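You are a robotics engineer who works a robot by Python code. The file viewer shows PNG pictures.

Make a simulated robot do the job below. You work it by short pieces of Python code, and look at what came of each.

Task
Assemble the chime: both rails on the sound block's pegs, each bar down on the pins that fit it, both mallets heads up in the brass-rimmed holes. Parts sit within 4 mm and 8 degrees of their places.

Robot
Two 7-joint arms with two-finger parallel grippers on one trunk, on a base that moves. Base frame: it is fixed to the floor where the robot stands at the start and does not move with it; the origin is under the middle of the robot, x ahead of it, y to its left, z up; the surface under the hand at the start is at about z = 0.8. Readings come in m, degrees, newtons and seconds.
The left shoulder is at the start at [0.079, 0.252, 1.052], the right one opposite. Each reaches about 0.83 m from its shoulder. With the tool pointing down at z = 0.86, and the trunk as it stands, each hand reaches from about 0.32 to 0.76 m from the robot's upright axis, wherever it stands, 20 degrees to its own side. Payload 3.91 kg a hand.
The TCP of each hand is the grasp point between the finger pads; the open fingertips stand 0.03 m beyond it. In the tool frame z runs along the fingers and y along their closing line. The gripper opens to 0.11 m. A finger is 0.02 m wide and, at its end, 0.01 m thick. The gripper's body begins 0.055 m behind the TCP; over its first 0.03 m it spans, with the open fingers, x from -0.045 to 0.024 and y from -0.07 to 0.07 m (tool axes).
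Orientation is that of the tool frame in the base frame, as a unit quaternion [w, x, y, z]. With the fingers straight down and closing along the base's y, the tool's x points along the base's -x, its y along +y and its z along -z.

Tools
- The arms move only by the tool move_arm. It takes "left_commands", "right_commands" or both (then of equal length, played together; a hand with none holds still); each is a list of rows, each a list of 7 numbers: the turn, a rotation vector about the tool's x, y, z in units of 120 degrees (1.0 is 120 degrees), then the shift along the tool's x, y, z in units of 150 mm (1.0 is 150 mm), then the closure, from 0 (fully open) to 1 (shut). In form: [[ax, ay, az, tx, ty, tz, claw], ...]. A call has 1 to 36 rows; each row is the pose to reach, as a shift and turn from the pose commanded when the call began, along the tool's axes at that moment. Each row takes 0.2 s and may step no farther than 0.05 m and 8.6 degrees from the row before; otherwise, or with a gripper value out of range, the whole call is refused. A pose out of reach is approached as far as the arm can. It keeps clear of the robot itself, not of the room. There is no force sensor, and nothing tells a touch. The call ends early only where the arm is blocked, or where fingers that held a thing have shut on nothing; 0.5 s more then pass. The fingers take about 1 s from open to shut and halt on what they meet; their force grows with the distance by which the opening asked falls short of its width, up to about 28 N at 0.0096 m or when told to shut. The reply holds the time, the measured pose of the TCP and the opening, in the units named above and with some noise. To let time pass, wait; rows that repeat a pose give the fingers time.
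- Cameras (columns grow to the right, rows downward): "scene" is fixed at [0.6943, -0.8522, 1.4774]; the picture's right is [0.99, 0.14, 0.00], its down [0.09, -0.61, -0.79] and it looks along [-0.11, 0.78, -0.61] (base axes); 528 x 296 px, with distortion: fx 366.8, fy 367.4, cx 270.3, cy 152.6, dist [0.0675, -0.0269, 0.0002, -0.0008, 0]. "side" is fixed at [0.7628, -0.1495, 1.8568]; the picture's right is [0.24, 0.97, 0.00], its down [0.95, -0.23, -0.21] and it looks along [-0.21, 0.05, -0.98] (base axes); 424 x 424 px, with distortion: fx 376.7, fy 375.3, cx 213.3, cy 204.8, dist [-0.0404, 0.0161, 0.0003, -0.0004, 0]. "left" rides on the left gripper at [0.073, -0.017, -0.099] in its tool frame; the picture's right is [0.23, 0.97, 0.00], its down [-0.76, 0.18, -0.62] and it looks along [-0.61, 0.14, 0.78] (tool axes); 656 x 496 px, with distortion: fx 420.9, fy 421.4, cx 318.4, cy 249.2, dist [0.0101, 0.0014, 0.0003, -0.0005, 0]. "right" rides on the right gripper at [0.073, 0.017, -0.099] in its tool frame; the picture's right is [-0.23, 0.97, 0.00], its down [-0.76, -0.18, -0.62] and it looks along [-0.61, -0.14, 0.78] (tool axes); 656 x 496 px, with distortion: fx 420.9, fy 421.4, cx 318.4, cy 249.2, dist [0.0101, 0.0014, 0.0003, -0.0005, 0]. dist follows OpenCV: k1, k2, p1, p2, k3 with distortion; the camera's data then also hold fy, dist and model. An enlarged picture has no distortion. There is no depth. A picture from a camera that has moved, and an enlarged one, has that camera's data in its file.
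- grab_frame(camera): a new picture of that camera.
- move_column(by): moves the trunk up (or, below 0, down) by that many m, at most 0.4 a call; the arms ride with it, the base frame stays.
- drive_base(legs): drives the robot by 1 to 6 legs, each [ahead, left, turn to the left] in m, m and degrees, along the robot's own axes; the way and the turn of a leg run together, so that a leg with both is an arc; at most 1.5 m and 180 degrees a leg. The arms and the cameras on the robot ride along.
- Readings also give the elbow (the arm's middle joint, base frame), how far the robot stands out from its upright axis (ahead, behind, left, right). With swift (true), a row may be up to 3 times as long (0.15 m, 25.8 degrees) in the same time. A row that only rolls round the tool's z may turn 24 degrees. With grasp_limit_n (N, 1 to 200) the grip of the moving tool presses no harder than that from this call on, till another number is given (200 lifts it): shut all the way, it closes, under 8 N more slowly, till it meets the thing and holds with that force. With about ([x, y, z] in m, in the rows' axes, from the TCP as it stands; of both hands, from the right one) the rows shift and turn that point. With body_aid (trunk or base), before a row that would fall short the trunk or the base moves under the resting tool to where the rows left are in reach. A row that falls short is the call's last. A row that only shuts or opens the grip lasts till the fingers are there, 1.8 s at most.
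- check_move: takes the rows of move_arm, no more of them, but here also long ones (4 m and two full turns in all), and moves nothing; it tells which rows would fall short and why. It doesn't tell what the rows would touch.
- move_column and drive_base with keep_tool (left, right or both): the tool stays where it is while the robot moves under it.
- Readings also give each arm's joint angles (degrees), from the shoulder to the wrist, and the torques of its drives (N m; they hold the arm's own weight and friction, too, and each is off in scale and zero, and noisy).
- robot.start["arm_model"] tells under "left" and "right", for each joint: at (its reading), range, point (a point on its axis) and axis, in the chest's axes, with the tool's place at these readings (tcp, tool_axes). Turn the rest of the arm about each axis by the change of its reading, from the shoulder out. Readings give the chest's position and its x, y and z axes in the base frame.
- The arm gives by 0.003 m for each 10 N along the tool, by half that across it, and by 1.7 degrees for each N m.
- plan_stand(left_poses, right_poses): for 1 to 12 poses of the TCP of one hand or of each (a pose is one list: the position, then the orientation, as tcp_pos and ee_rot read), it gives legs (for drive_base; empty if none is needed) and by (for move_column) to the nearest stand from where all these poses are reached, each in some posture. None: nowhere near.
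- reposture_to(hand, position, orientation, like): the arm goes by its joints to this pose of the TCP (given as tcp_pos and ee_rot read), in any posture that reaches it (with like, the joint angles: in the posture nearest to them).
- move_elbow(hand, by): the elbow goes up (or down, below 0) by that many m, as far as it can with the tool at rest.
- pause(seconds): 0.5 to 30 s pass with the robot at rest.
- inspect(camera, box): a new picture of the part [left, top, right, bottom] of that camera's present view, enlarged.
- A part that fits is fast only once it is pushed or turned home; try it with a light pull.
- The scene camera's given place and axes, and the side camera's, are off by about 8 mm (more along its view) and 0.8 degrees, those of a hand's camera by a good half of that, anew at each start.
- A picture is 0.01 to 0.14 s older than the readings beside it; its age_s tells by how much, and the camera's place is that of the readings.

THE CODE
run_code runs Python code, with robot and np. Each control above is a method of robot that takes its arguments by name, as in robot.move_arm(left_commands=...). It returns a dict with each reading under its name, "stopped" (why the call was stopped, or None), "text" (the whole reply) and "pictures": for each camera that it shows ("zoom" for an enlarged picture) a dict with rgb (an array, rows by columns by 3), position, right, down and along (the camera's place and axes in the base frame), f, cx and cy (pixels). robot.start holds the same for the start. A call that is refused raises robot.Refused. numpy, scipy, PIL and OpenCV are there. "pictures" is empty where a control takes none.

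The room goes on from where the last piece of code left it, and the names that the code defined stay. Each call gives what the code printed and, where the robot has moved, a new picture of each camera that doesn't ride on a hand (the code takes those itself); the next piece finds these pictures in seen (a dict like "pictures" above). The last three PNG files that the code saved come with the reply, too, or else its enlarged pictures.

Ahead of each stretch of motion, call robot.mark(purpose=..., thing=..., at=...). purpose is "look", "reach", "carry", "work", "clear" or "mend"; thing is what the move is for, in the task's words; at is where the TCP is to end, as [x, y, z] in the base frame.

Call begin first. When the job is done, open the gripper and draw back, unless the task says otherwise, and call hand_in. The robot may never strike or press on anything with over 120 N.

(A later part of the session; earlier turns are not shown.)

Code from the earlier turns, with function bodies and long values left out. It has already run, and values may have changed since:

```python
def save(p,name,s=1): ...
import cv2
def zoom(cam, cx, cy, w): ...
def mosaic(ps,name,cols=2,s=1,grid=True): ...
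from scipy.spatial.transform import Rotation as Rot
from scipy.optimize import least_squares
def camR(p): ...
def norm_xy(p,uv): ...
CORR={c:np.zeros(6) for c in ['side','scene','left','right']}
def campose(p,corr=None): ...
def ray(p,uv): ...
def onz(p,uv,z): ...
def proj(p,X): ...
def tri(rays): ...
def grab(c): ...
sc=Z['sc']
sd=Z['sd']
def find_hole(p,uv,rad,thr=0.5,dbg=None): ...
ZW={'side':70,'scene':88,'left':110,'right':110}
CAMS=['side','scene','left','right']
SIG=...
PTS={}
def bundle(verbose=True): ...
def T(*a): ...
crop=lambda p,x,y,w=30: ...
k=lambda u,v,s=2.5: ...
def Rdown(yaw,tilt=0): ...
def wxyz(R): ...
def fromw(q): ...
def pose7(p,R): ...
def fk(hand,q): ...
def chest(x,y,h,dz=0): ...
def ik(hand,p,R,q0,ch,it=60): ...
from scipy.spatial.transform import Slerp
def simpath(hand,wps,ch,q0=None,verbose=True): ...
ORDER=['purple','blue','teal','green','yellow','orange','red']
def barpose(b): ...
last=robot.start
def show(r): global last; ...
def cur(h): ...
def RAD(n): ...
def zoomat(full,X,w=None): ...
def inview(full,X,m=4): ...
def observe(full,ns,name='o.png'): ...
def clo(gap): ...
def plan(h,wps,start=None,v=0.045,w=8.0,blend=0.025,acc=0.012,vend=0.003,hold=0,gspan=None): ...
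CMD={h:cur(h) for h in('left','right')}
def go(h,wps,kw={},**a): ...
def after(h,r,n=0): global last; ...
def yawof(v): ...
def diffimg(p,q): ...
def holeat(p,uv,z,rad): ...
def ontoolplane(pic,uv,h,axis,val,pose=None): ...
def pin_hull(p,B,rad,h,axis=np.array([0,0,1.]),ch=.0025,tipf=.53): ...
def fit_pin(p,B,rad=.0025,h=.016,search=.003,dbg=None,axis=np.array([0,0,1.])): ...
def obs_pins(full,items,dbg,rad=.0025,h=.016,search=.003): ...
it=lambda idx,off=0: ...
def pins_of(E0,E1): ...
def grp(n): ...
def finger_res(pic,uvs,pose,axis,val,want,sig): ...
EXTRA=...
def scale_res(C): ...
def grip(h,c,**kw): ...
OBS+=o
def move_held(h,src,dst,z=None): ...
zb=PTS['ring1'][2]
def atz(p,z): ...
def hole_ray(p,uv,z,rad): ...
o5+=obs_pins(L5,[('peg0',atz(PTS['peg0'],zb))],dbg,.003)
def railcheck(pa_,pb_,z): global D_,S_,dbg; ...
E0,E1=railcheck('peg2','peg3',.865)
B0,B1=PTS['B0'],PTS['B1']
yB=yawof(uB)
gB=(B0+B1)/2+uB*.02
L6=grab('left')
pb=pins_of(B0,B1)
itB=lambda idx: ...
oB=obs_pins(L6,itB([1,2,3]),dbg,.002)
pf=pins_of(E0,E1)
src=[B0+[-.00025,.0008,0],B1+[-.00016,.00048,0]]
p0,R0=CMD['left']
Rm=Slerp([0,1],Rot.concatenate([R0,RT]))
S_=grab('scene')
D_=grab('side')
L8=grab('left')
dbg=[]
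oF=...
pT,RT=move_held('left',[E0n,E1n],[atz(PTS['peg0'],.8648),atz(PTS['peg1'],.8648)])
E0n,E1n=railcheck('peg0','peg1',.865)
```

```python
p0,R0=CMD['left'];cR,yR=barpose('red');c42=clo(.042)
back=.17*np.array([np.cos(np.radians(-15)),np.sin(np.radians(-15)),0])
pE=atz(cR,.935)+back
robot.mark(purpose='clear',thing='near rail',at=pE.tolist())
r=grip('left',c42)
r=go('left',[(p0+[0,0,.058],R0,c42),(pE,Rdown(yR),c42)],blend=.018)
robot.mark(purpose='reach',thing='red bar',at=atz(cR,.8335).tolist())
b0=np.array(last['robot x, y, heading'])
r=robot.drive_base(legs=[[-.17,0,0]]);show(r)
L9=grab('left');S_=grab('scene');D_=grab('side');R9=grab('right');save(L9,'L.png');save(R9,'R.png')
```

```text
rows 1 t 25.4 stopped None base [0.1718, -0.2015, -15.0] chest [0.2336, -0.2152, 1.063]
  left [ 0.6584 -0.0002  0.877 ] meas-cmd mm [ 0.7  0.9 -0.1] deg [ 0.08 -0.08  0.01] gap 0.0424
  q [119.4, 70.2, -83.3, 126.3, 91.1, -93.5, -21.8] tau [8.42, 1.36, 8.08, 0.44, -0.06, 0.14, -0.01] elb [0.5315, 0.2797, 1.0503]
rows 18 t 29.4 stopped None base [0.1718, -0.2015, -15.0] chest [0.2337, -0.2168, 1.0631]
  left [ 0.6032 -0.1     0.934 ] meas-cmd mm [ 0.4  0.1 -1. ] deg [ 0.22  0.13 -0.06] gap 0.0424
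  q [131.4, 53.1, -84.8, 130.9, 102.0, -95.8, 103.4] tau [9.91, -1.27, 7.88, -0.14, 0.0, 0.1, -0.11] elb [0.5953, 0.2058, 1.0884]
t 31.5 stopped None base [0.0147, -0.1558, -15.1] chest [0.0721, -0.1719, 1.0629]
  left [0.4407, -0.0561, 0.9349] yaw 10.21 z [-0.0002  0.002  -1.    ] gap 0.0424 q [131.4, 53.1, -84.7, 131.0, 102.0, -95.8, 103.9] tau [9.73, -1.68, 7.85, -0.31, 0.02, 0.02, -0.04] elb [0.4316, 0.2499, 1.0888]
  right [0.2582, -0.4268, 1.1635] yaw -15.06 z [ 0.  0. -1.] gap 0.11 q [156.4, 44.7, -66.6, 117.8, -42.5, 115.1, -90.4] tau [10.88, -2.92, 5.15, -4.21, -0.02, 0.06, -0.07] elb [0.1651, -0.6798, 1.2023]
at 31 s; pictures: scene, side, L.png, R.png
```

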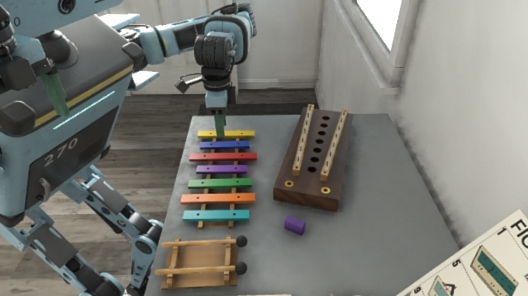

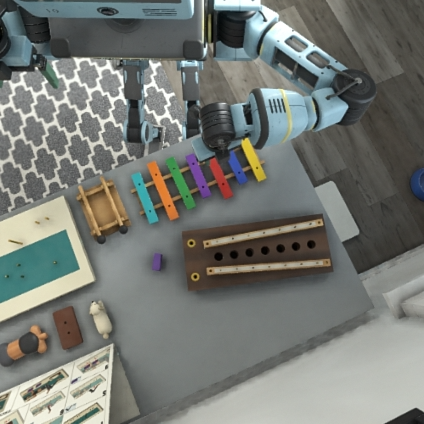

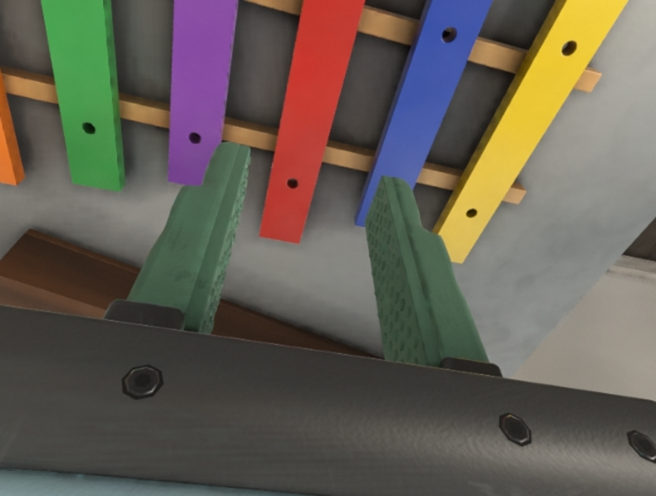

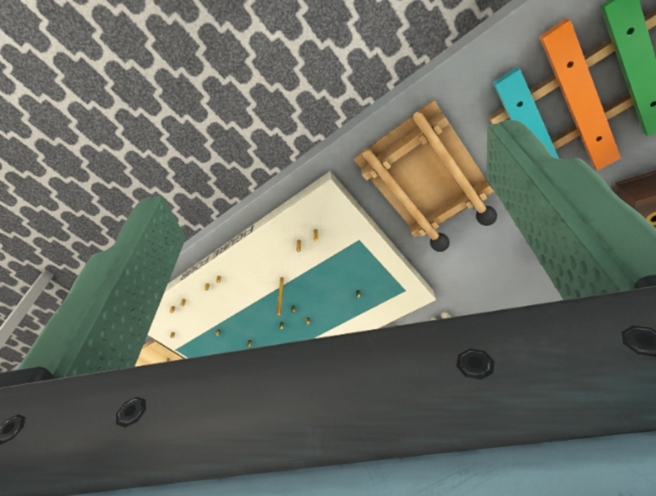

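```python
def bundle(verbose=True):
    ns=sorted(set(o['n'] for o in OBS)); gs=sorted(set(grp(n) for n in ns))
    key=lambda o:(o['p']['cam'],)+tuple(o['p']['position'])
    views=sorted(set(key(o) for o in OBS if o['p']['cam'] in('left','right')))
    X0={n:(PTS[n] if n in PTS else tri([ray(o['p'],o['uv']) for o in OBS if o['n']==n])[0]) for n in ns}
    x0=np.concatenate([np.concatenate([CORR[c] for c in CAMS]),np.concatenate([X0[n][:2] for n in ns]),[np.mean([X0[n][2] for n in ns if grp(n)==g]) for g in gs],np.zeros(6*len(views))])
    ci=np.array([CAMS.index(o['p']['cam']) for o in OBS]); ni=np.array([ns.index(o['n']) for o in OBS]); gi=np.array([gs.index(grp(n)) for n in ns])
    vi=np.array([views.index(key(o)) if o['p']['cam'] in('left','right') else len(views) for o in OBS])
    Rs=np.array([camR(o['p']) for o in OBS]); Os=np.array([o['p']['position'] for o in OBS]); N=np.array([norm_xy(o['p'],o['uv']) for o in OBS]); sg=np.array([o.get('sig',0.4)/o['p']['f'] for o in OBS])
    a=24;b=a+2*len(ns);c_=b+len(gs);sig=np.concatenate([SIG[c] for c in CAMS])
    def fun(x,parts=False):
        C=x[:24].reshape(4,6); P=np.c_[x[a:b].reshape(-1,2),x[b:c_][gi]]; V=np.r_[x[c_:],np.zeros(6)].reshape(-1,6)
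        cc=C[ci]+V[vi]
        q=np.einsum('nij,ni->nj',Rs,P[ni]-Os)-cc[:,:3]
        q=Rot.from_rotvec(cc[:,3:]).inv().apply(q)
        r=(q[:,:2]/q[:,2:]-N)/sg[:,None]
        if parts: return C,P,V,r
        ex=[f(dict(zip(CAMS,C))) for f in EXTRA]
        return np.concatenate([r.ravel(),x[:24]/sig,(V[:-1]/([.0008]*3+[np.radians(.1)]*3)).ravel()]+ex)
    s=least_squares(fun,x0,loss='soft_l1',f_scale=2.5,x_scale=1e-3,max_nfev=30)
    C,P,V,r=fun(s.x,True)
    sd=np.sqrt(np.diag(np.linalg.inv(s.jac.T@s.jac)))
    for i,c in enumerate(CAMS):
        CORR[c]=C[i].copy()
        if verbose: print(c,C[i,:3]*1000,np.degrees(C[i,3:]),'+-',(sd[6*i:6*i+3]*1000).round(1),np.degrees(sd[6*i+3:6*i+6]).round(2),'rms',np.sqrt(np.mean(r[ci==i]**2)).round(2))
    for i,n in enumerate(ns): PTS[n]=P[i]
    for kk in np.where(np.abs(r).max(1)>3)[0]: print('outl',kk,OBS[kk]['n'],OBS[kk]['p']['cam'],r[kk])
    return V
dbg=[];pn=pins_of(E0n,E1n)
itN=[(f'pinN{i}',pn[i]) for i in range(7)];itF=[(f'pinF{i}',pf[i]) for i in range(7)]
oN=obs_pins(D_,itN+itF,dbg,.002)+obs_pins(S_,itN+itF,dbg,.002)
mosaic(dbg,'p.png',cols=7)
o9=observe(L9,['green_f','purple_f','red_f','blue_n','yellow_n','yellow_f'])+observe(R9,['teal_n','orange_n','orange_f','green_n'],'o2.png')
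OBS+=oN+oB+o5+[o for o in oF if o['p']['cam']=='left']+[o for o in o9 if o['sd']<.45]
V=bundle();print((V[:,:3]*1000).round(1))
for i,b in enumerate(ORDER): print(b,PTS[f'pinN{i}'],PTS[f'pinF{i}'],'pins %.2f bar %.2f'%(1000*np.linalg.norm(PTS[f'pinN{i}']-PTS[f'pinF{i}']),1000*np.linalg.norm(PTS[b+'_n']-PTS[b+'_f'])),barpose(b))
```

```text
0 side pinN0 off [0.12 0.13] score 1.57
1 side pinN1 off [0.05 0.08] score 1.50
2 side pinN2 off [ 0.03 -0.04] score 1.52
3 side pinN3 off [ 0.01 -0.05] score 1.55
4 side pinN4 off [-0.12 -0.03] score 1.49
5 side pinN5 off [ 0.01 -0.01] score 1.55
6 side pinN6 off [-0.    0.07] score 1.57
7 side pinF0 off [ 0.03 -0.  ] score 1.73
8 side pinF1 off [0.08 0.01] score 1.68
9 side pinF2 off [0.08 0.01] score 1.58
10 side pinF3 off [-0.   -0.07] score 1.52
11 side pinF4 off [ 0.14 -0.04] score 1.55
12 side pinF5 off [0.01 0.  ] score 1.51
13 side pinF6 off [-0.04 -0.04] score 1.53
14 scene pinN0 off [0.1  0.02] score 1.78
15 scene pinN1 off [0.12 0.01] score 1.72
16 scene pinN2 off [ 0.1 -0. ] score 1.74
17 scene pinN3 off [ 0.04 -0.05] score 1.73
18 scene pinN4 off [ 0. -0.] score 1.68
19 scene pinN5 off [-0.    0.38] score 1.73
20 scene pinN6 off [-0.06  0.59] score 1.63
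21 scene pinF0 off [ 0.08 -0.2 ] score 1.70
22 scene pinF1 off [ 0.02 -0.37] score 1.65
23 scene pinF2 off [ 0.09 -0.22] score 1.64
24 scene pinF3 off [-0.03 -0.03] score 1.66
25 scene pinF4 off [-0.01 -0.06] score 1.72
26 scene pinF5 off [-0.03 -0.23] score 1.67
27 scene pinF6 off [ 0.13 -0.27] score 1.68
0 green_f [5.4 8. ] sd 0.32 off [0.14 0.36]
1 purple_f [5.9 7.4] sd 0.23 off [0.08 0.43]
2 red_f [5.8 6.8] sd 0.18 off [0.07 0.41]
3 blue_n [6.7 8. ] sd 0.22 off [0.09 0.47]
4 yellow_n [6.1 8.5] sd 0.21 off [0.08 0.38]
5 yellow_f [5.3 7.3] sd 0.18 off [-0.07  0.2 ]
0 teal_n [5.6 7.7] sd 0.14 off [-1.06  0.17]
1 orange_n [5.6 8.2] sd 0.14 off [-1.02  0.09]
2 orange_f [5.  7.9] sd 0.15 off [-1.28  0.12]
3 green_n [5.5 8.9] sd 0.16 off [-1.12  0.08]
side [ 1.5613 -4.3328  2.2317] [-0.1618  0.288  -0.0185] +- [1.3 1.1 1. ] [0.06 0.07 0.08] rms 0.28
scene [-0.3729  1.2702 19.0366] [-0.3284 -0.4958 -0.2659] +- [1.1 0.8 0.9] [0.02 0.07 0.05] rms 0.39
left [ 1.6164 -1.9659  5.0507] [-0.5993  0.2231 -0.0405] +- [0.4 0.7 0.8] [0.07 0.08 0.08] rms 0.27
right [-0.863  -2.0463  1.6705] [-0.4157  0.0918  0.2816] +- [0.9 1.  1.1] [0.09 0.1  0.09] rms 0.33
[[ 0.7 -0.6  0.2]
 [-0.5 -0.5 -0.4]
 [-0.3 -0.1 -0.1]
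 [ 0.3  0.2 -0.3]
 [ 0.5  0.2  0.4]
 [-0.4 -0.1  0.2]
 [ 1.   0.2 -0.1]
 [-1.   0.   0.1]
 [-0.   0.2  0. ]
 [-0.1 -0.3  0.1]
 [ 0.  -0.  -0. ]
 [ 0.   0.   0. ]]
purple [ 0.6524 -0.1058  0.873 ] [ 0.7264 -0.1145  0.873 ] pins 74.47 bar 75.01 (array([ 0.4483, -0.1105,  0.8178]), np.float64(8.90249904175606))
blue [ 0.6547 -0.0639  0.873 ] [ 0.7335 -0.0731  0.873 ] pins 79.40 bar 80.01 (array([ 0.4293, -0.0022,  0.8178]), np.float64(10.944463346414924))
teal [ 0.6569 -0.022   0.873 ] [ 0.7407 -0.0315  0.873 ] pins 84.32 bar 84.93 (array([ 0.4766, -0.273 ,  0.8178]), np.float64(8.917995090263295))
green [0.6591 0.02   0.873 ] [0.7478 0.0099 0.873 ] pins 89.20 bar 89.93 (array([ 0.4577, -0.1647,  0.8178]), np.float64(10.938235888295294))
yellow [0.6613 0.062  0.873 ] [0.755  0.0514 0.873 ] pins 94.26 bar 94.93 (array([0.4198, 0.052 , 0.8178]), np.float64(8.919413743882412))
orange [0.6636 0.1041 0.873 ] [0.762  0.0928 0.873 ] pins 99.04 bar 99.85 (array([ 0.4672, -0.2189,  0.8178]), np.float64(9.905899471048825))
red [0.6659 0.1462 0.873 ] [0.7692 0.1342 0.873 ] pins 104.02 bar 104.84 (array([ 0.4388, -0.0564,  0.8178]), np.float64(9.925352360795667))
at 31 s; pictures: p.png, o.png, o2.png
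```

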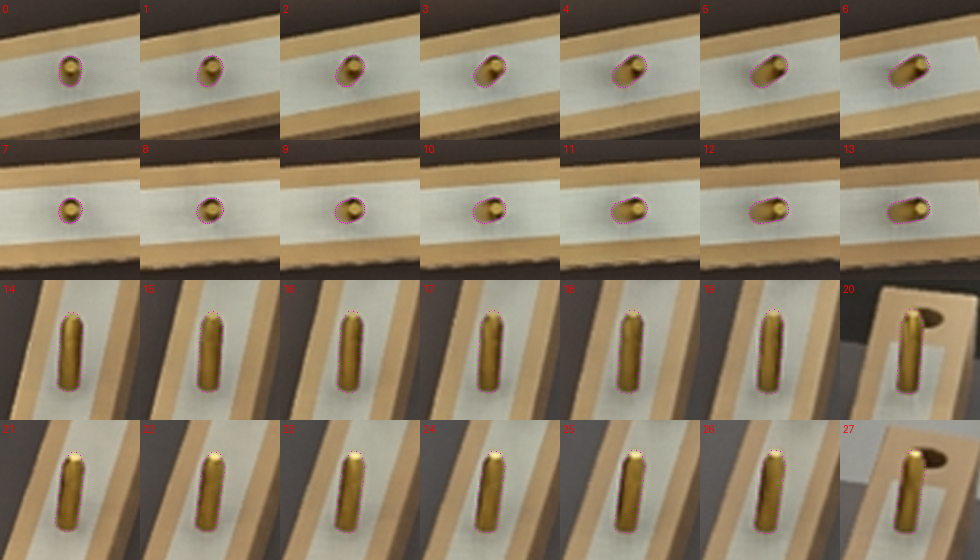

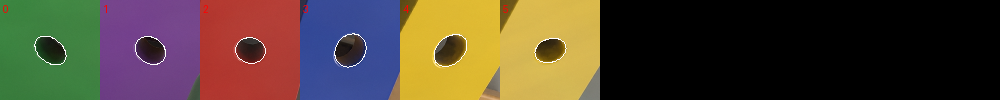

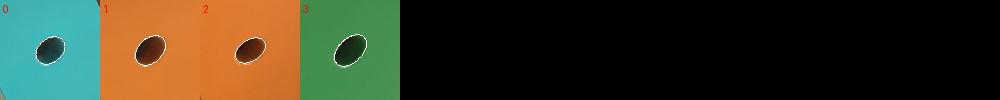

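```python
CMD['left']=(np.array([.4408,-.0562,.935]),Rdown(10.1));CMD['right']=(np.array([.2582,-.4268,1.1637]),Rdown(-15.08))
ZG=PTS['red_n'][2]+.019
c,y=barpose('red')
robot.mark(purpose='reach',thing='red bar',at=atz(c,ZG).tolist())
r=go('left',[(atz(c,ZG),Rdown(y),c42)],acc=.01)
La=grab('left');save(La,'L.png');S_=grab('scene')
oa=observe(La,['red_n','red_f'])
```

```text
rows 7 t 33.4 stopped None base [0.0144, -0.1557, -15.1] chest [0.0709, -0.1715, 1.063]
  left [ 0.4381 -0.0559  0.8366] meas-cmd mm [-0.7  0.5 -0.2] deg [-0.01  0.11  0.29] gap 0.0424
  q [120.4, 53.7, -93.0, 132.8, 85.8, -87.5, 104.4] tau [9.62, 0.62, 7.7, 1.26, -0.02, 0.12, -0.05] elb [0.434, 0.2512, 1.0437]
0 red_n [7.  7.9] sd 0.32 off [-1.11 -0.16]
1 red_f [4.5 6.8] sd 0.25 off [-1.58 -0.14]
at 33 s; pictures: scene, side, L.png, o.png
```

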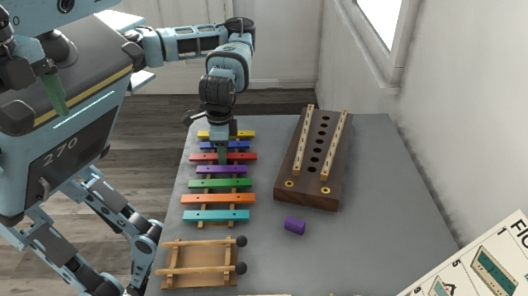

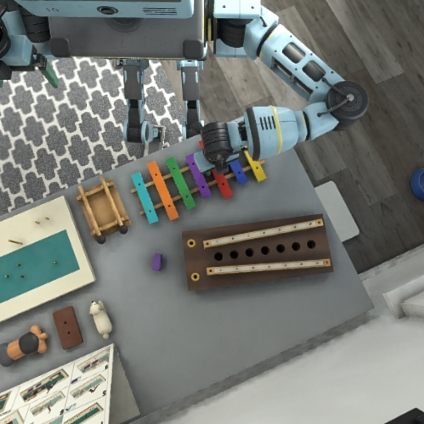

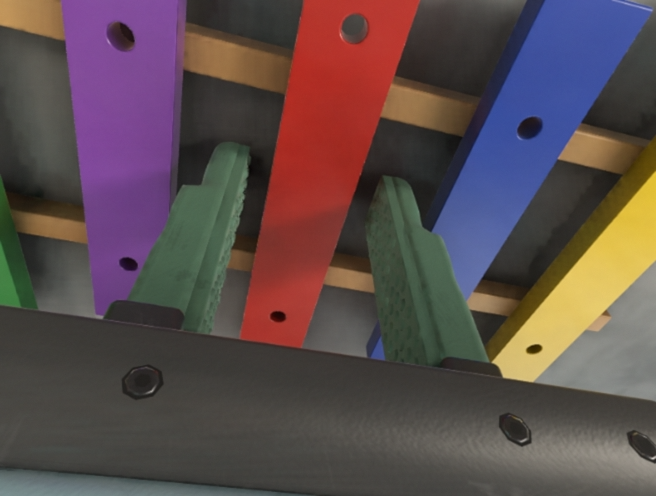

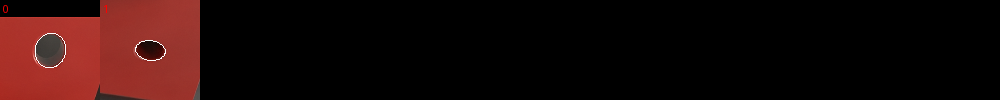

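```python
def pinpair(b):
    i=ORDER.index(b);return PTS[f'pinN{i}'],PTS[f'pinF{i}']
ZSEAT=.875   # top of a seated bar
def fit_circ(full,X,rad,dbg,search=.003):
    dist=(X-full['position'])@full['along']
    p=zoomat(full,X,max(ZW[full['cam']],min(300,.035*full['f']/dist)))
    B2,uv,s=fit_pin(p,X,rad,1e-6,search,dbg);return dict(p=p,uv=uv,B=B2,s=s)
_ph=pin_hull
def pin_hull(p,B,rad,h,axis=np.array([0,0,1.])): return _ph(p,B,rad,h,axis,ch=min(h,.0025))
def barmeasure(b,guess,pins=None,use_side=False,search=.003):
    global dbg,S_,D_,Lh
    S_=grab('scene');D_=grab('side');Lh=grab('left');dbg=[];ob=[]
    sp=.075+.005*ORDER.index(b)
    for full in [S_,Lh]+([D_] if use_side else []):
        for j in(0,1):
            if not inview(full,guess[j],15): continue
            o=fit_circ(full,guess[j],.00315,dbg,search);o['j']=j;ob.append(o);print(len(dbg)-1,full['cam'],'hole',j,((o['B']-guess[j])[:2]*1000).round(2),'score %.2f'%o['s'])
    i=ORDER.index(b)
    if pins is None: pins=[f'pin{s}{i-d}' for d in(1,2) for s in'NF' if i-d>=0]
    op=obs_pins(Lh,[(n,PTS[n]-[0,0,.008]) for n in pins if n.startswith('pin')],dbg,.002)
    for n in pins:
        if not n.startswith('pin') and inview(Lh,PTS[n],15):
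            o=fit_circ(Lh,PTS[n],.0055 if n.startswith('ring') else .0036 if n.startswith('E') else .00315,dbg);o['n']=n;op.append(o);print(len(dbg)-1,n,((o['B']-PTS[n])[:2]*1000).round(2),'score %.2f'%o['s'])
    c0=(guess[0]+guess[1])/2;y0=np.radians(yawof(guess[1]-guess[0]))
    def holes(x):
        u=np.array([np.cos(y0+x[3]),np.sin(y0+x[3]),x[4]]);return [c0+x[:3]-u*sp/2,c0+x[:3]+u*sp/2]
    def res1(o,X,x):
        p=o['p'];oo,Rc=campose(p,CORR[p['cam']]+(x[5:] if p['cam']=='left' else 0));q=(X-oo)@Rc
        return (q[:2]/q[2]-norm_xy(p,o['uv']))*q[2]/.00012
    def fun(x):
        H=holes(x)
        return np.concatenate([res1(o,H[o['j']],x) for o in ob]+[res1(o,PTS[o['n']],x) for o in op]+[x[5:]/([.0008]*3+[np.radians(.12)]*3),[x[4]/.02]])
    s=least_squares(fun,np.zeros(11),loss='cauchy',f_scale=3,x_scale=1e-3)
    H=holes(s.x);print('res',np.abs(s.fun[:2*(len(ob)+len(op))].reshape(-1,2)).max(1).round(1),'cam',(s.x[5:8]*1000).round(1))
    pp=pinpair(b)
    print('holes - pins mm',((H[0]-atz(pp[0],ZSEAT))*1000).round(2),((H[1]-atz(pp[1],ZSEAT))*1000).round(2))
    mosaic(dbg,'p.png',cols=8);mosaic([Lh,zoomat(S_,c0)],'a.png')
    return H
def carry_bar(b):
    src=[PTS[b+'_n'],PTS[b+'_f']];dst=[atz(q,ZSEAT) for q in pinpair(b)]
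    pT,RT=move_held('left',src,dst);pT=pT+BIAS[:3];RT=Rot.from_euler('z',BIAS[3],degrees=True)*RT
    robot.mark(purpose='carry',thing=b+' bar',at=pT.tolist())
    p0,R0=CMD['left'];Rm=Slerp([0,1],Rot.concatenate([R0,RT]));d=(pT-p0)*[1,1,0];u=d/np.linalg.norm(d)
    go('left',[(p0+[0,0,.04],R0,1),(atz(p0+u*.04,pT[2]+.036),Rm(.15),1),(pT-u*.012+[0,0,.036],RT,1),(pT+[0,0,.022],RT,1)],blend=.02,acc=.01,v=.042)
    return [q+[0,0,.022] for q in dst]
BIAS=np.zeros(4)
r=grip('left',1.0)
g=carry_bar('red')
H=barmeasure('red',g)
```

```text
rows 1 t 33.9 stopped None base [0.0144, -0.1557, -15.1] chest [0.0709, -0.1715, 1.063]
  left [ 0.4381 -0.0559  0.8366] meas-cmd mm [-0.7  0.5 -0.2] deg [-0.01  0.11  0.29] gap 0.0253
  q [120.4, 53.7, -92.9, 132.8, 85.8, -87.5, 104.4] tau [9.63, 0.37, 7.66, 1.08, -0.09, 0.05, 0.04] elb [0.434, 0.2512, 1.0437]
rows 14 t 37.2 stopped None base [0.0144, -0.1557, -15.1] chest [0.0712, -0.1722, 1.0632]
  left [0.7164 0.1407 0.9162] meas-cmd mm [-1.1  0.5  0.2] deg [ 0.12  0.11 -0.04] gap 0.0252
  q [127.1, 53.6, -87.0, 65.4, 89.6, -97.0, 20.3] tau [13.51, -1.59, 8.31, 0.59, -0.12, 0.12, 0.01] elb [0.4308, 0.2491, 1.068]
0 scene hole 0 [-0.68  3.89] score 2.46
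1 scene hole 1 [0.27 3.09] score 2.54
2 left hole 0 [-1.16  1.06] score 0.56
3 left hole 1 [1.28 0.66] score 0.89
4 left pinF5 off [-0.06 -0.62] score 0.71
5 left pinF4 off [-0.19 -0.77] score 0.73
res [1.3 0.5 0.4 0.2 0.8 0.2] cam [0.4 0.4 0.8]
holes - pins mm [-0.77  1.4  23.41] [ 0.18  1.09 23.14]
at 37 s; pictures: scene, side, p.png, a.png
```

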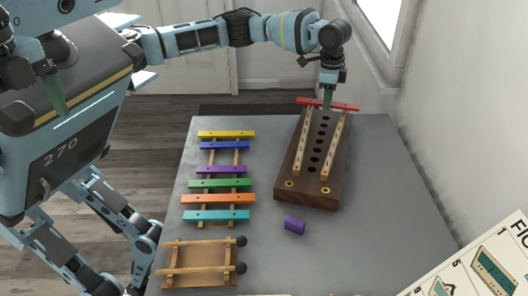

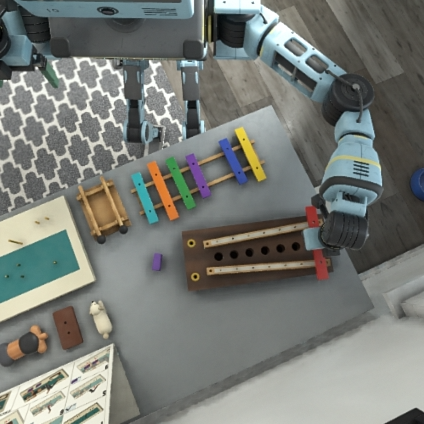

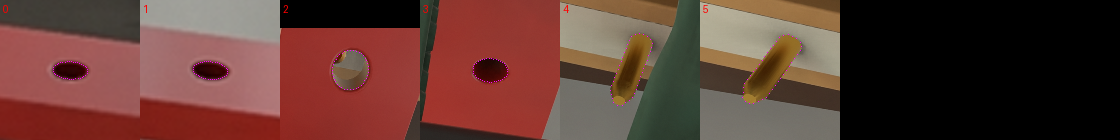

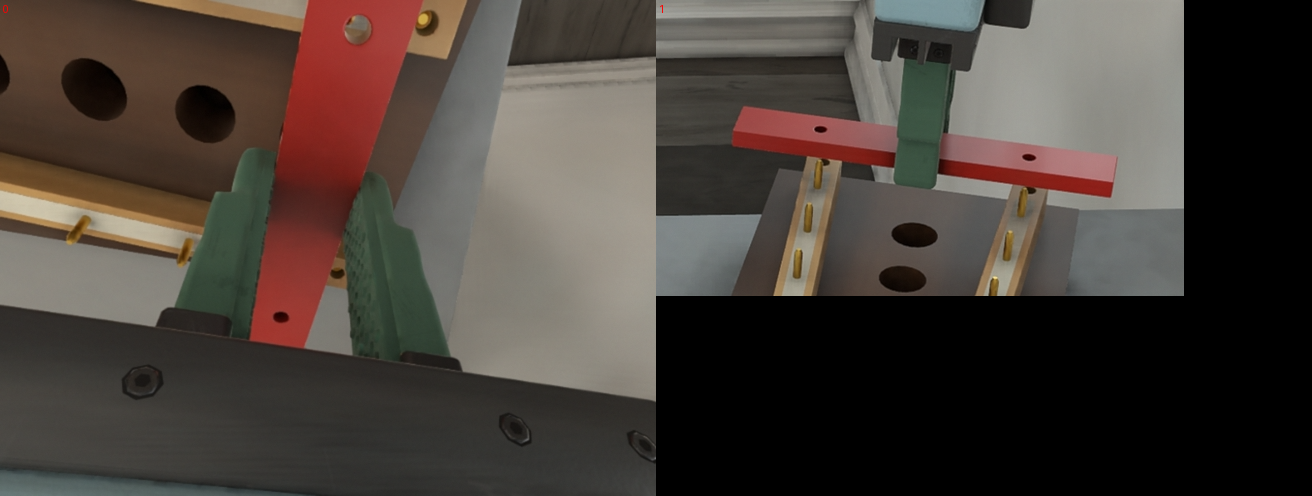

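```python
for s_ in 'NF':
    a_,b_=PTS[f'pin{s_}0'],PTS[f'pin{s_}6'];u=(b_-a_)/np.linalg.norm(b_-a_);c_=(a_+b_)/2
    PTS[f'E{s_}0']=atz(c_-u*.1519,.8648);PTS[f'E{s_}1']=atz(c_+u*.1519,.8648)
H=barmeasure('red',H,pins=['pinF5','pinF4','EN1','EF1'])
def overlay_bar(full,H,b,w=.0252):
    c=(H[0]+H[1])/2;u=(H[1]-H[0])/np.linalg.norm(H[1]-H[0]);v=np.cross([0,0,1],u);Lb=(.075+.005*ORDER.index(b))/.552
    p=zoomat(full,c,80 if full['cam']=='side' else None);im=cv2.resize(p['rgb'],None,fx=2.5,fy=2.5,interpolation=cv2.INTER_CUBIC)
    for s in np.linspace(-.5,.5,31):
        for t in(-.5,.5):
            q=(proj(p,c+u*Lb*s+v*w*t)+.5)*2.5-.5;cv2.circle(im,(int(round(q[0])),int(round(q[1]))),1,(0,255,0),-1)
    return im
save(overlay_bar(D_,H,'red'),'b.png')
```

```text
0 scene hole 0 [ 0.14 -0.28] score 2.36
1 scene hole 1 [-0.04  0.23] score 2.40
2 left hole 0 [-0.67 -0.49] score 0.56
3 left hole 1 [-0.15 -0.42] score 0.89
4 left pinF5 off [-0.06 -0.62] score 0.70
5 left pinF4 off [-0.19 -0.77] score 0.73
6 EN1 [-0.55  0.05] score 0.51
7 EF1 [-0.06 -0.14] score 0.62
res [1.6 1.1 0.2 1.3 0.7 0.2 0.7 0.5] cam [0.1 0.2 1. ]
holes - pins mm [-0.82  1.06 23.43] [ 0.16  1.03 23.17]
at 37 s; pictures: p.png, a.png, b.png
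```

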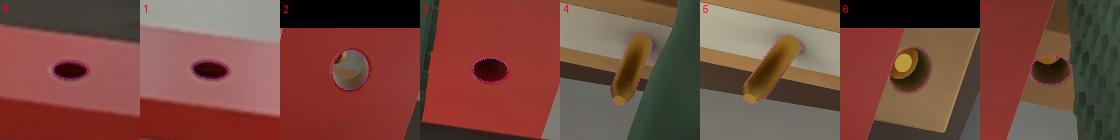

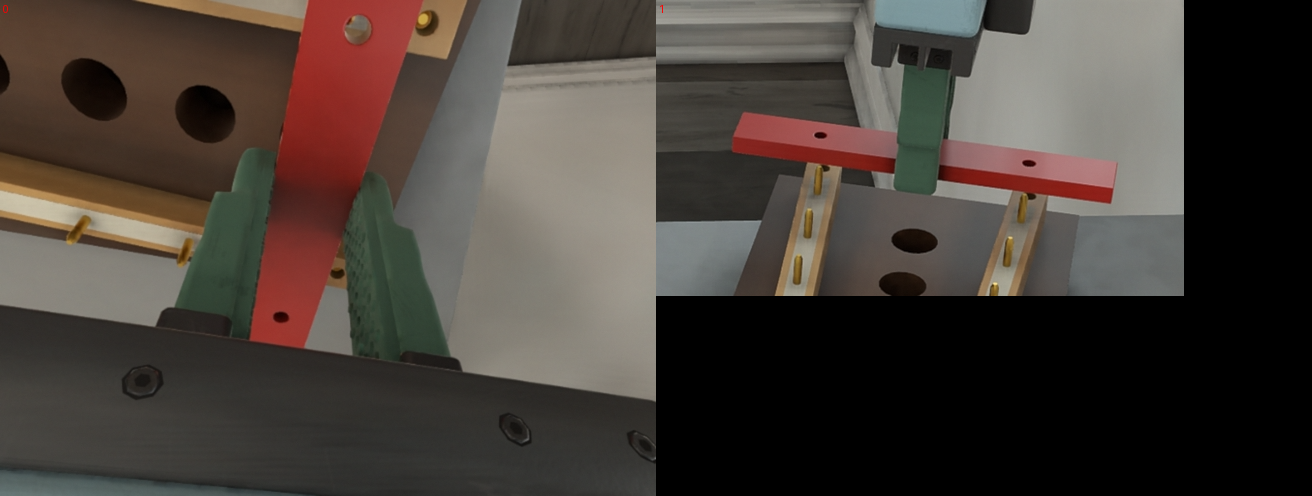

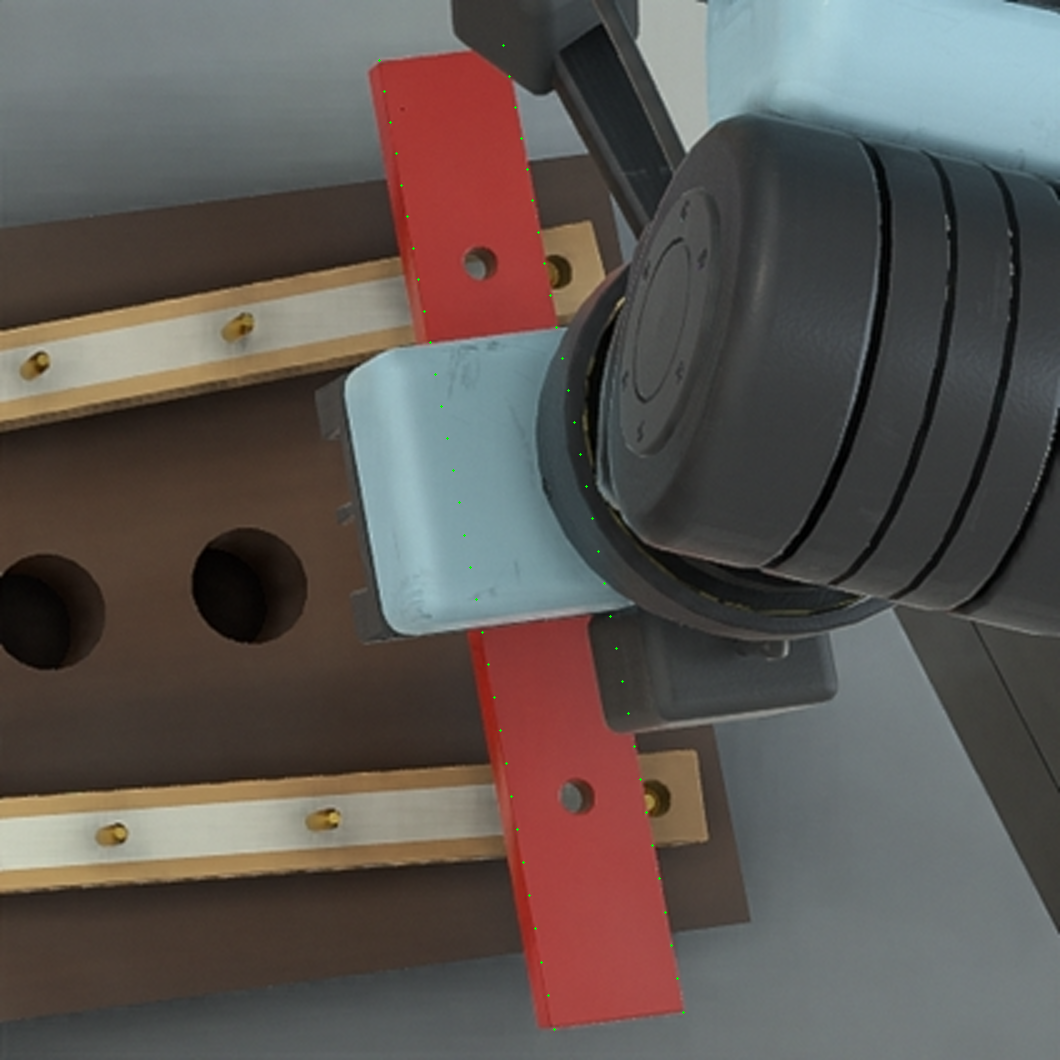

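```python
H=barmeasure('red',H,pins=['pinF5','pinF4'],use_side=True)
def seat_bar(b,H,press=.0015):
    global BIAS
    dst=[atz(q,ZSEAT) for q in pinpair(b)]
    pT,RT=move_held('left',H,dst);d=pT-CMD['left'][0];dy=(RT*CMD['left'][1].inv()).as_rotvec(degrees=True)[2]
    print('corr',d*1000,dy);assert np.linalg.norm(d[:2])<.004 and abs(dy)<2
    robot.mark(purpose='work',thing=b+' bar onto its pins',at=(pT-[0,0,press]).tolist())
    go('left',[(pT+[0,0,.0195],RT,1),(pT-[0,0,press],RT,1)],blend=.002,acc=.003,v=.006,vend=.002)
    return fixedcheck(b)
def fixedcheck(b):
    global S_,D_,dbg
    S_=grab('scene');D_=grab('side');dbg=[];out=[]
    for q in pinpair(b):
        X=atz(q,ZSEAT);o1=fit_circ(S_,X,.00315,dbg);o2=fit_circ(D_,X,.00315,dbg)
        P,e=tri([ray(o1['p'],o1['uv']),ray(o2['p'],o2['uv'])]);print(b,'hole - seat mm',((P-X)*1000).round(2),round(e[0]*1000,2),round(o1['s'],2),round(o2['s'],2));out.append(P-X)
    c=atz(np.mean(pinpair(b),0),ZSEAT)
    mosaic([zoomat(S_,c),zoomat(D_,c)],'a.png',s=1.4);mosaic(dbg,'p.png',cols=8)
    return np.array(out)
e=seat_bar('red',H)
```

```text
0 scene hole 0 [0.2  0.04] score 2.37
1 scene hole 1 [-0.02  0.24] score 2.39
2 left hole 0 [-0.62 -0.17] score 0.57
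3 left hole 1 [-0.16 -0.36] score 0.89
4 side hole 0 [0.12 0.27] score 1.14
5 side hole 1 [-0.13  0.26] score 0.98
6 left pinF5 off [-0.06 -0.62] score 0.71
7 left pinF4 off [-0.19 -0.77] score 0.74
res [1.4 0.2 0.5 0.4 0.7 1.2 0.8 0.1] cam [0.4 0.4 0.7]
holes - pins mm [-0.8   1.44 23.19] [ 0.15  1.2  23.19]
corr [  0.3279  -1.321  -23.1944] 0.07077930228206183
rows 6 t 38.7 stopped None base [0.0144, -0.1557, -15.1] chest [0.0712, -0.1722, 1.0632]
  left [0.7172 0.1386 0.8921] meas-cmd mm [-0.6 -0.3  0.8] deg [ 0.12  0.11 -0.11] gap 0.0252
  q [124.3, 53.8, -86.9, 66.1, 89.0, -94.4, 20.7] tau [13.31, -0.89, 8.12, 0.72, -0.07, 0.13, 0.01] elb [0.4305, 0.2513, 1.0596]
red hole - seat mm [-0.56 -0.75 -0.68] 0.12 1.54 1.14
red hole - seat mm [ 0.14 -0.61 -0.9 ] 0.14 1.83 1.07
at 39 s; pictures: scene, side, a.png, p.png
```

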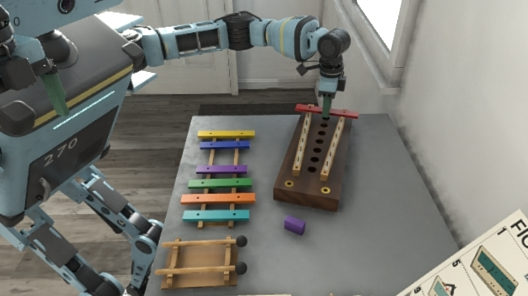

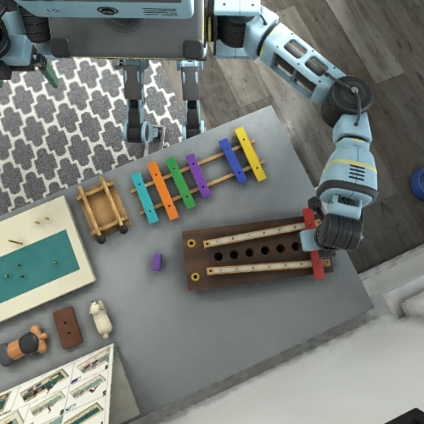

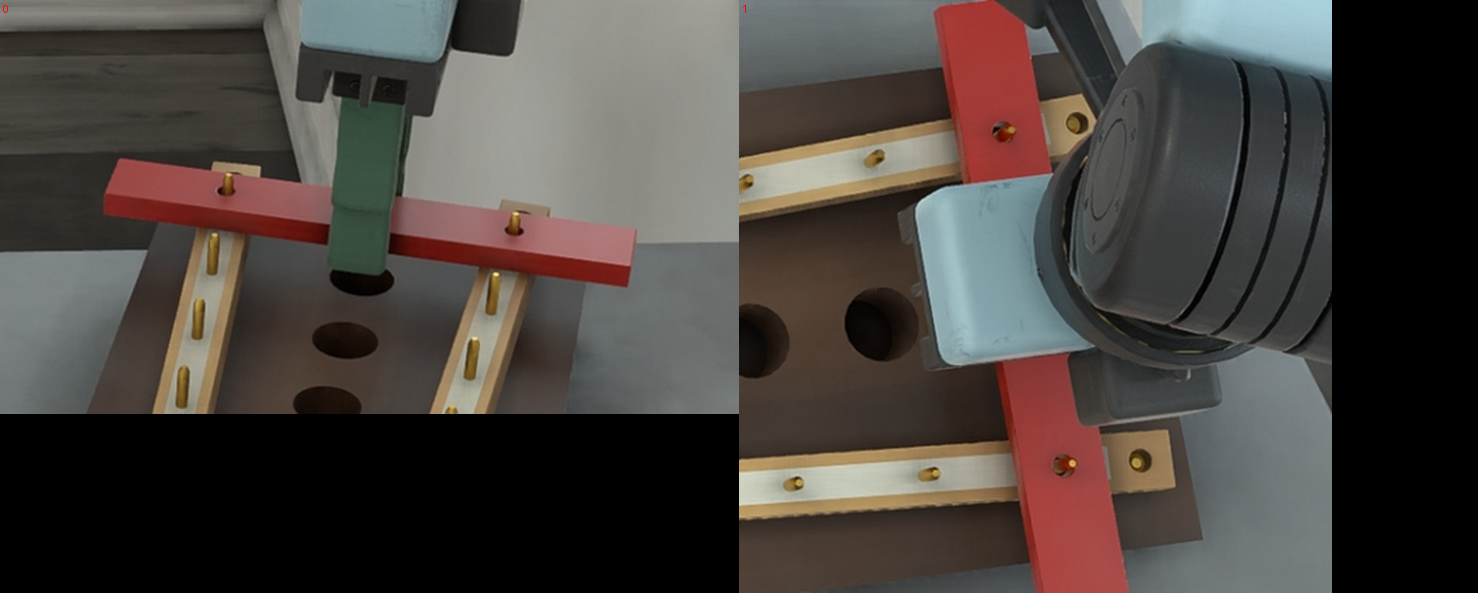

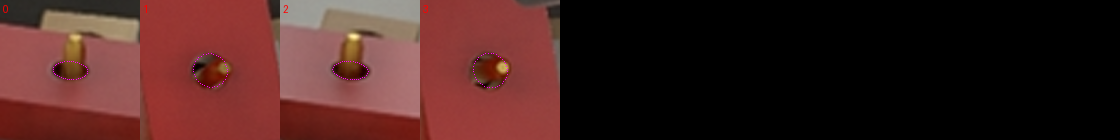

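```python
ZSEAT=.8745;BIAS=np.array([.0003,-.0006,-.0008,0]);c30=clo(.0305)
def fetch(prev,b):
    global dbg
    p0,R0=CMD['left'];c,y=barpose(b);pG=atz(c,ZG);RG=Rdown(y-.1)
    robot.mark(purpose='clear',thing=prev+' bar',at=(p0+[0,0,.035]).tolist())
    grip('left',c30)
    robot.mark(purpose='reach',thing=b+' bar',at=pG.tolist())
    d=(pG-p0)*[1,1,0];u=d/np.linalg.norm(d);Rm=Slerp([0,1],Rot.concatenate([R0,RG]))
    go('left',[(p0+[0,0,.04],R0,c30),(atz(pG-u*.05,p0[2]+.035),Rm(.9),c42),(pG+[0,0,.055],RG,c42),(pG+[0,0,.028],RG,c42)],blend=.018,acc=.01,v=.042)
    S_=grab('scene');Lh=grab('left');dbg=[];offs=[]
    for full in(S_,Lh):
        for n in(b+'_n',b+'_f'):
            if inview(full,PTS[n],14):
                o=fit_circ(full,PTS[n],.00315,dbg);offs.append(np.linalg.norm(o['B']-PTS[n]));print(full['cam'],n,((o['B']-PTS[n])[:2]*1000).round(2),round(o['s'],2))
    mosaic([Lh,zoomat(S_,c,150)],'h.png')
    if max(offs[:2])>.0008 or max(offs)>.0028: raise RuntimeError('bar not where expected')
    return pG,RG
def take(b,pG,RG):
    go('left',[(pG,RG,c42)],acc=.008)
    r=grip('left',1.0);assert .023<r['left_finger_gap']<.027
    g=carry_bar(b);return g
pG,RG=fetch('red','orange');g=take('orange',pG,RG)
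H=barmeasure('orange',g,use_side=True)
```

```text
rows 1 t 39.2 stopped None base [0.0144, -0.1557, -15.1] chest [0.0711, -0.1722, 1.0632]
  left [0.7169 0.1391 0.8914] meas-cmd mm [-0.9  0.2  0.1] deg [ 0.12  0.11 -0.11] gap 0.0303
  q [124.2, 53.8, -86.9, 66.1, 89.0, -94.3, 20.7] tau [13.41, 0.1, 8.03, 1.03, -0.02, 0.07, 0.03] elb [0.4313, 0.2523, 1.059]
rows 17 t 43.0 stopped None base [0.0144, -0.1557, -15.1] chest [0.0711, -0.1721, 1.0631]
  left [ 0.4669 -0.2196  0.8643] meas-cmd mm [-0.3 -0.7 -0.5] deg [ 0.23  0.02 -0.05] gap 0.0414
  q [123.8, 23.8, -90.7, 108.0, 90.8, -89.5, 109.1] tau [12.66, -0.84, 8.57, 0.39, -0.09, 0.18, -0.05] elb [0.4877, 0.092, 1.0583]
scene orange_n [-0.05  0.09] 2.65
scene orange_f [0.07 0.14] 2.27
left orange_n [-1.09 -1.11] 0.69
left orange_f [-1.66 -1.02] 0.92
rows 4 t 44.3 stopped None base [0.0144, -0.1557, -15.1] chest [0.0712, -0.1722, 1.0631]
  left [ 0.4656 -0.2192  0.8376] meas-cmd mm [-1.6 -0.3  0.8] deg [ 0.1   0.12 -0.05] gap 0.0414
  q [121.1, 23.8, -92.4, 108.0, 87.6, -87.7, 109.0] tau [12.71, -1.22, 9.04, 0.59, -0.03, 0.04, 0.01] elb [0.4837, 0.0869, 1.0405]
rows 1 t 44.8 stopped None base [0.0144, -0.1557, -15.1] chest [0.0711, -0.1722, 1.0631]
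  left [ 0.4656 -0.2194  0.8376] meas-cmd mm [-1.6 -0.5  0.8] deg [ 0.23  0.02 -0.05] gap 0.0255
  q [121.1, 23.8, -92.3, 108.0, 87.6, -87.7, 109.0] tau [12.9, 0.62, 8.91, 1.05, 0.0, 0.04, 0.0] elb [0.4837, 0.0869, 1.0405]
rows 16 t 48.4 stopped None base [0.0144, -0.1557, -15.1] chest [0.0725, -0.1727, 1.0585]
  left [0.712  0.098  0.9131] meas-cmd mm [-1.1  0.1 -1.6] deg [ 0.24  0.1  -0.23] gap 0.0254
  q [128.1, 50.9, -88.3, 68.8, 90.7, -96.5, 26.2] tau [14.1, -1.64, 8.37, 0.8, -0.08, 0.09, 0.02] elb [0.4416, 0.2403, 1.0694]
0 scene hole 0 [ 0.01 -1.83] score 2.29
1 scene hole 1 [ 0.37 -2.13] score 2.32
2 left hole 0 [-0.45 -0.29] score 0.49
3 left hole 1 [-0.98 -0.52] score 0.86
4 side hole 0 [-0.09  0.06] score 1.29
5 side hole 1 [ 0.6  -0.51] score 1.26
6 left pinF4 off [ 0.08 -0.56] score 0.66
7 left pinF3 off [ 0.14 -0.5 ] score 0.72
res [1.7 1.  0.2 0.6 0.3 0.9 0.5 0.1] cam [ 0.4  0.  -0.2]
holes - pins mm [-0.26  0.44 20.62] [ 0.65 -0.08 20.64]
at 48 s; pictures: scene, side, h.png, p.png, a.png
```

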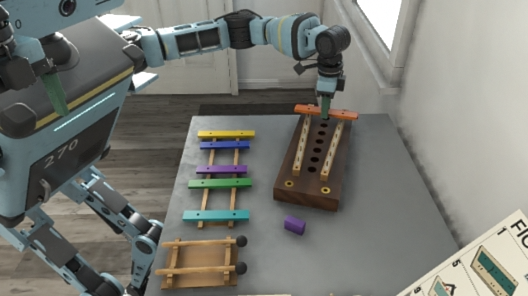

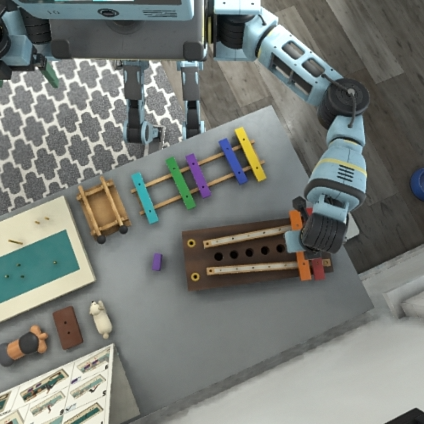

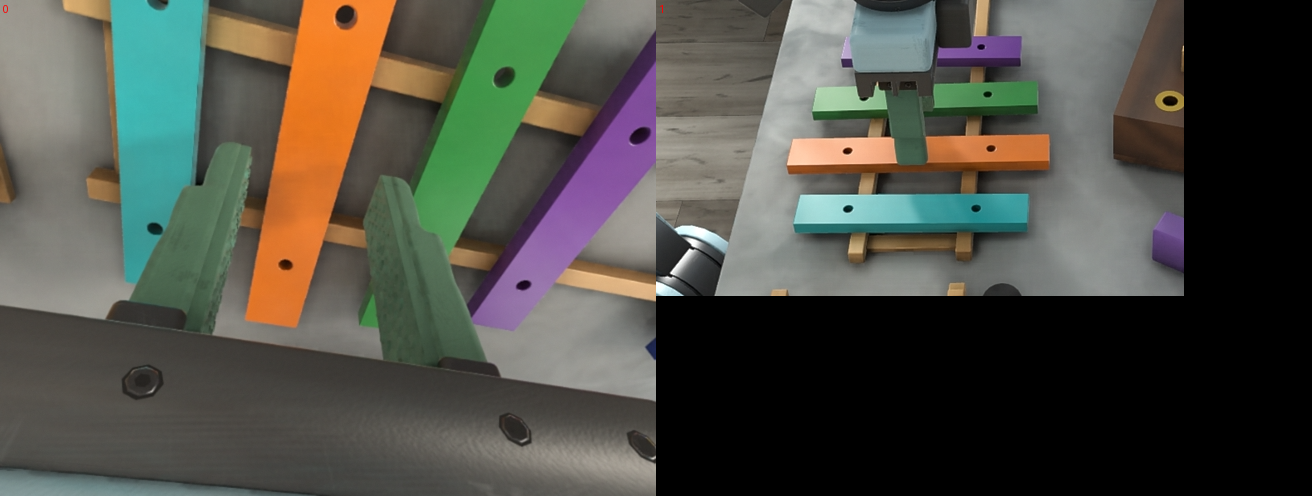

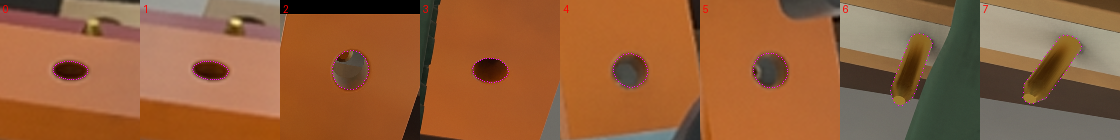

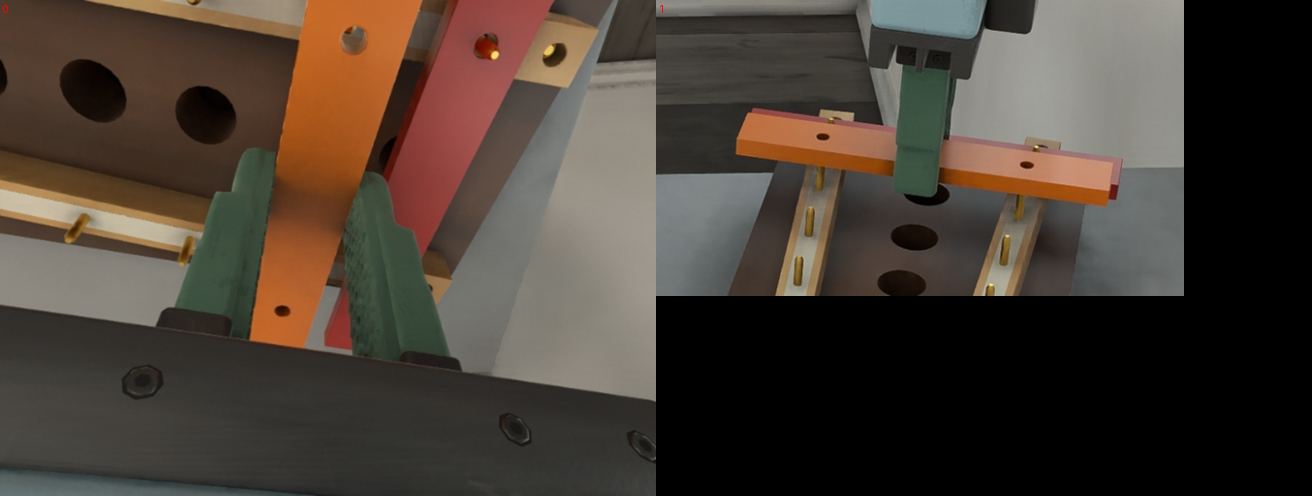

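```python
def seat_bar(b,H,press=.0013):
    dst=[atz(q,ZSEAT) for q in pinpair(b)]
    p0=CMD['left'][0]
    pT,RT=move_held('left',H,dst);d=pT-p0;dy=(RT*CMD['left'][1].inv()).as_rotvec(degrees=True)[2]
    print('corr',d*1000,dy);assert np.linalg.norm(d[:2])<.004 and abs(dy)<2
    pT[:2]=p0[:2]+.75*d[:2]
    robot.mark(purpose='work',thing=b+' bar onto its pins',at=(pT-[0,0,press]).tolist())
    go('left',[(atz(pT,p0[2]-.002),RT,1),(pT-[0,0,press],RT,1)],blend=.001,acc=.003,v=.006,vend=.002)
    return fixedcheck(b)
BIAS[2]=0
e=seat_bar('orange',H)
Lh=grab('left');save(Lh,'L.png',1.4)
```

```text
corr [ -0.1942  -0.1808 -20.6319] 0.2342987763536254
rows 5 t 49.7 stopped None base [0.0144, -0.1557, -15.1] chest [0.0725, -0.1727, 1.0585]
  left [0.7114 0.0976 0.893 ] meas-cmd mm [-1.6 -0.1  0.2] deg [ 0.34 -0.02 -0.01] gap 0.0254
  q [125.8, 51.3, -88.3, 69.6, 90.0, -94.4, 27.0] tau [13.6, -1.54, 8.34, 0.42, 0.02, -0.13, -0.04] elb [0.4363, 0.2413, 1.0599]
orange hole - seat mm [-0.73 -0.37 -0.84] 0.04 1.65 1.25
orange hole - seat mm [ 0.03 -0.56 -0.26] 0.02 1.75 1.27
at 50 s; pictures: scene, side, a.png, p.png, L.png
```

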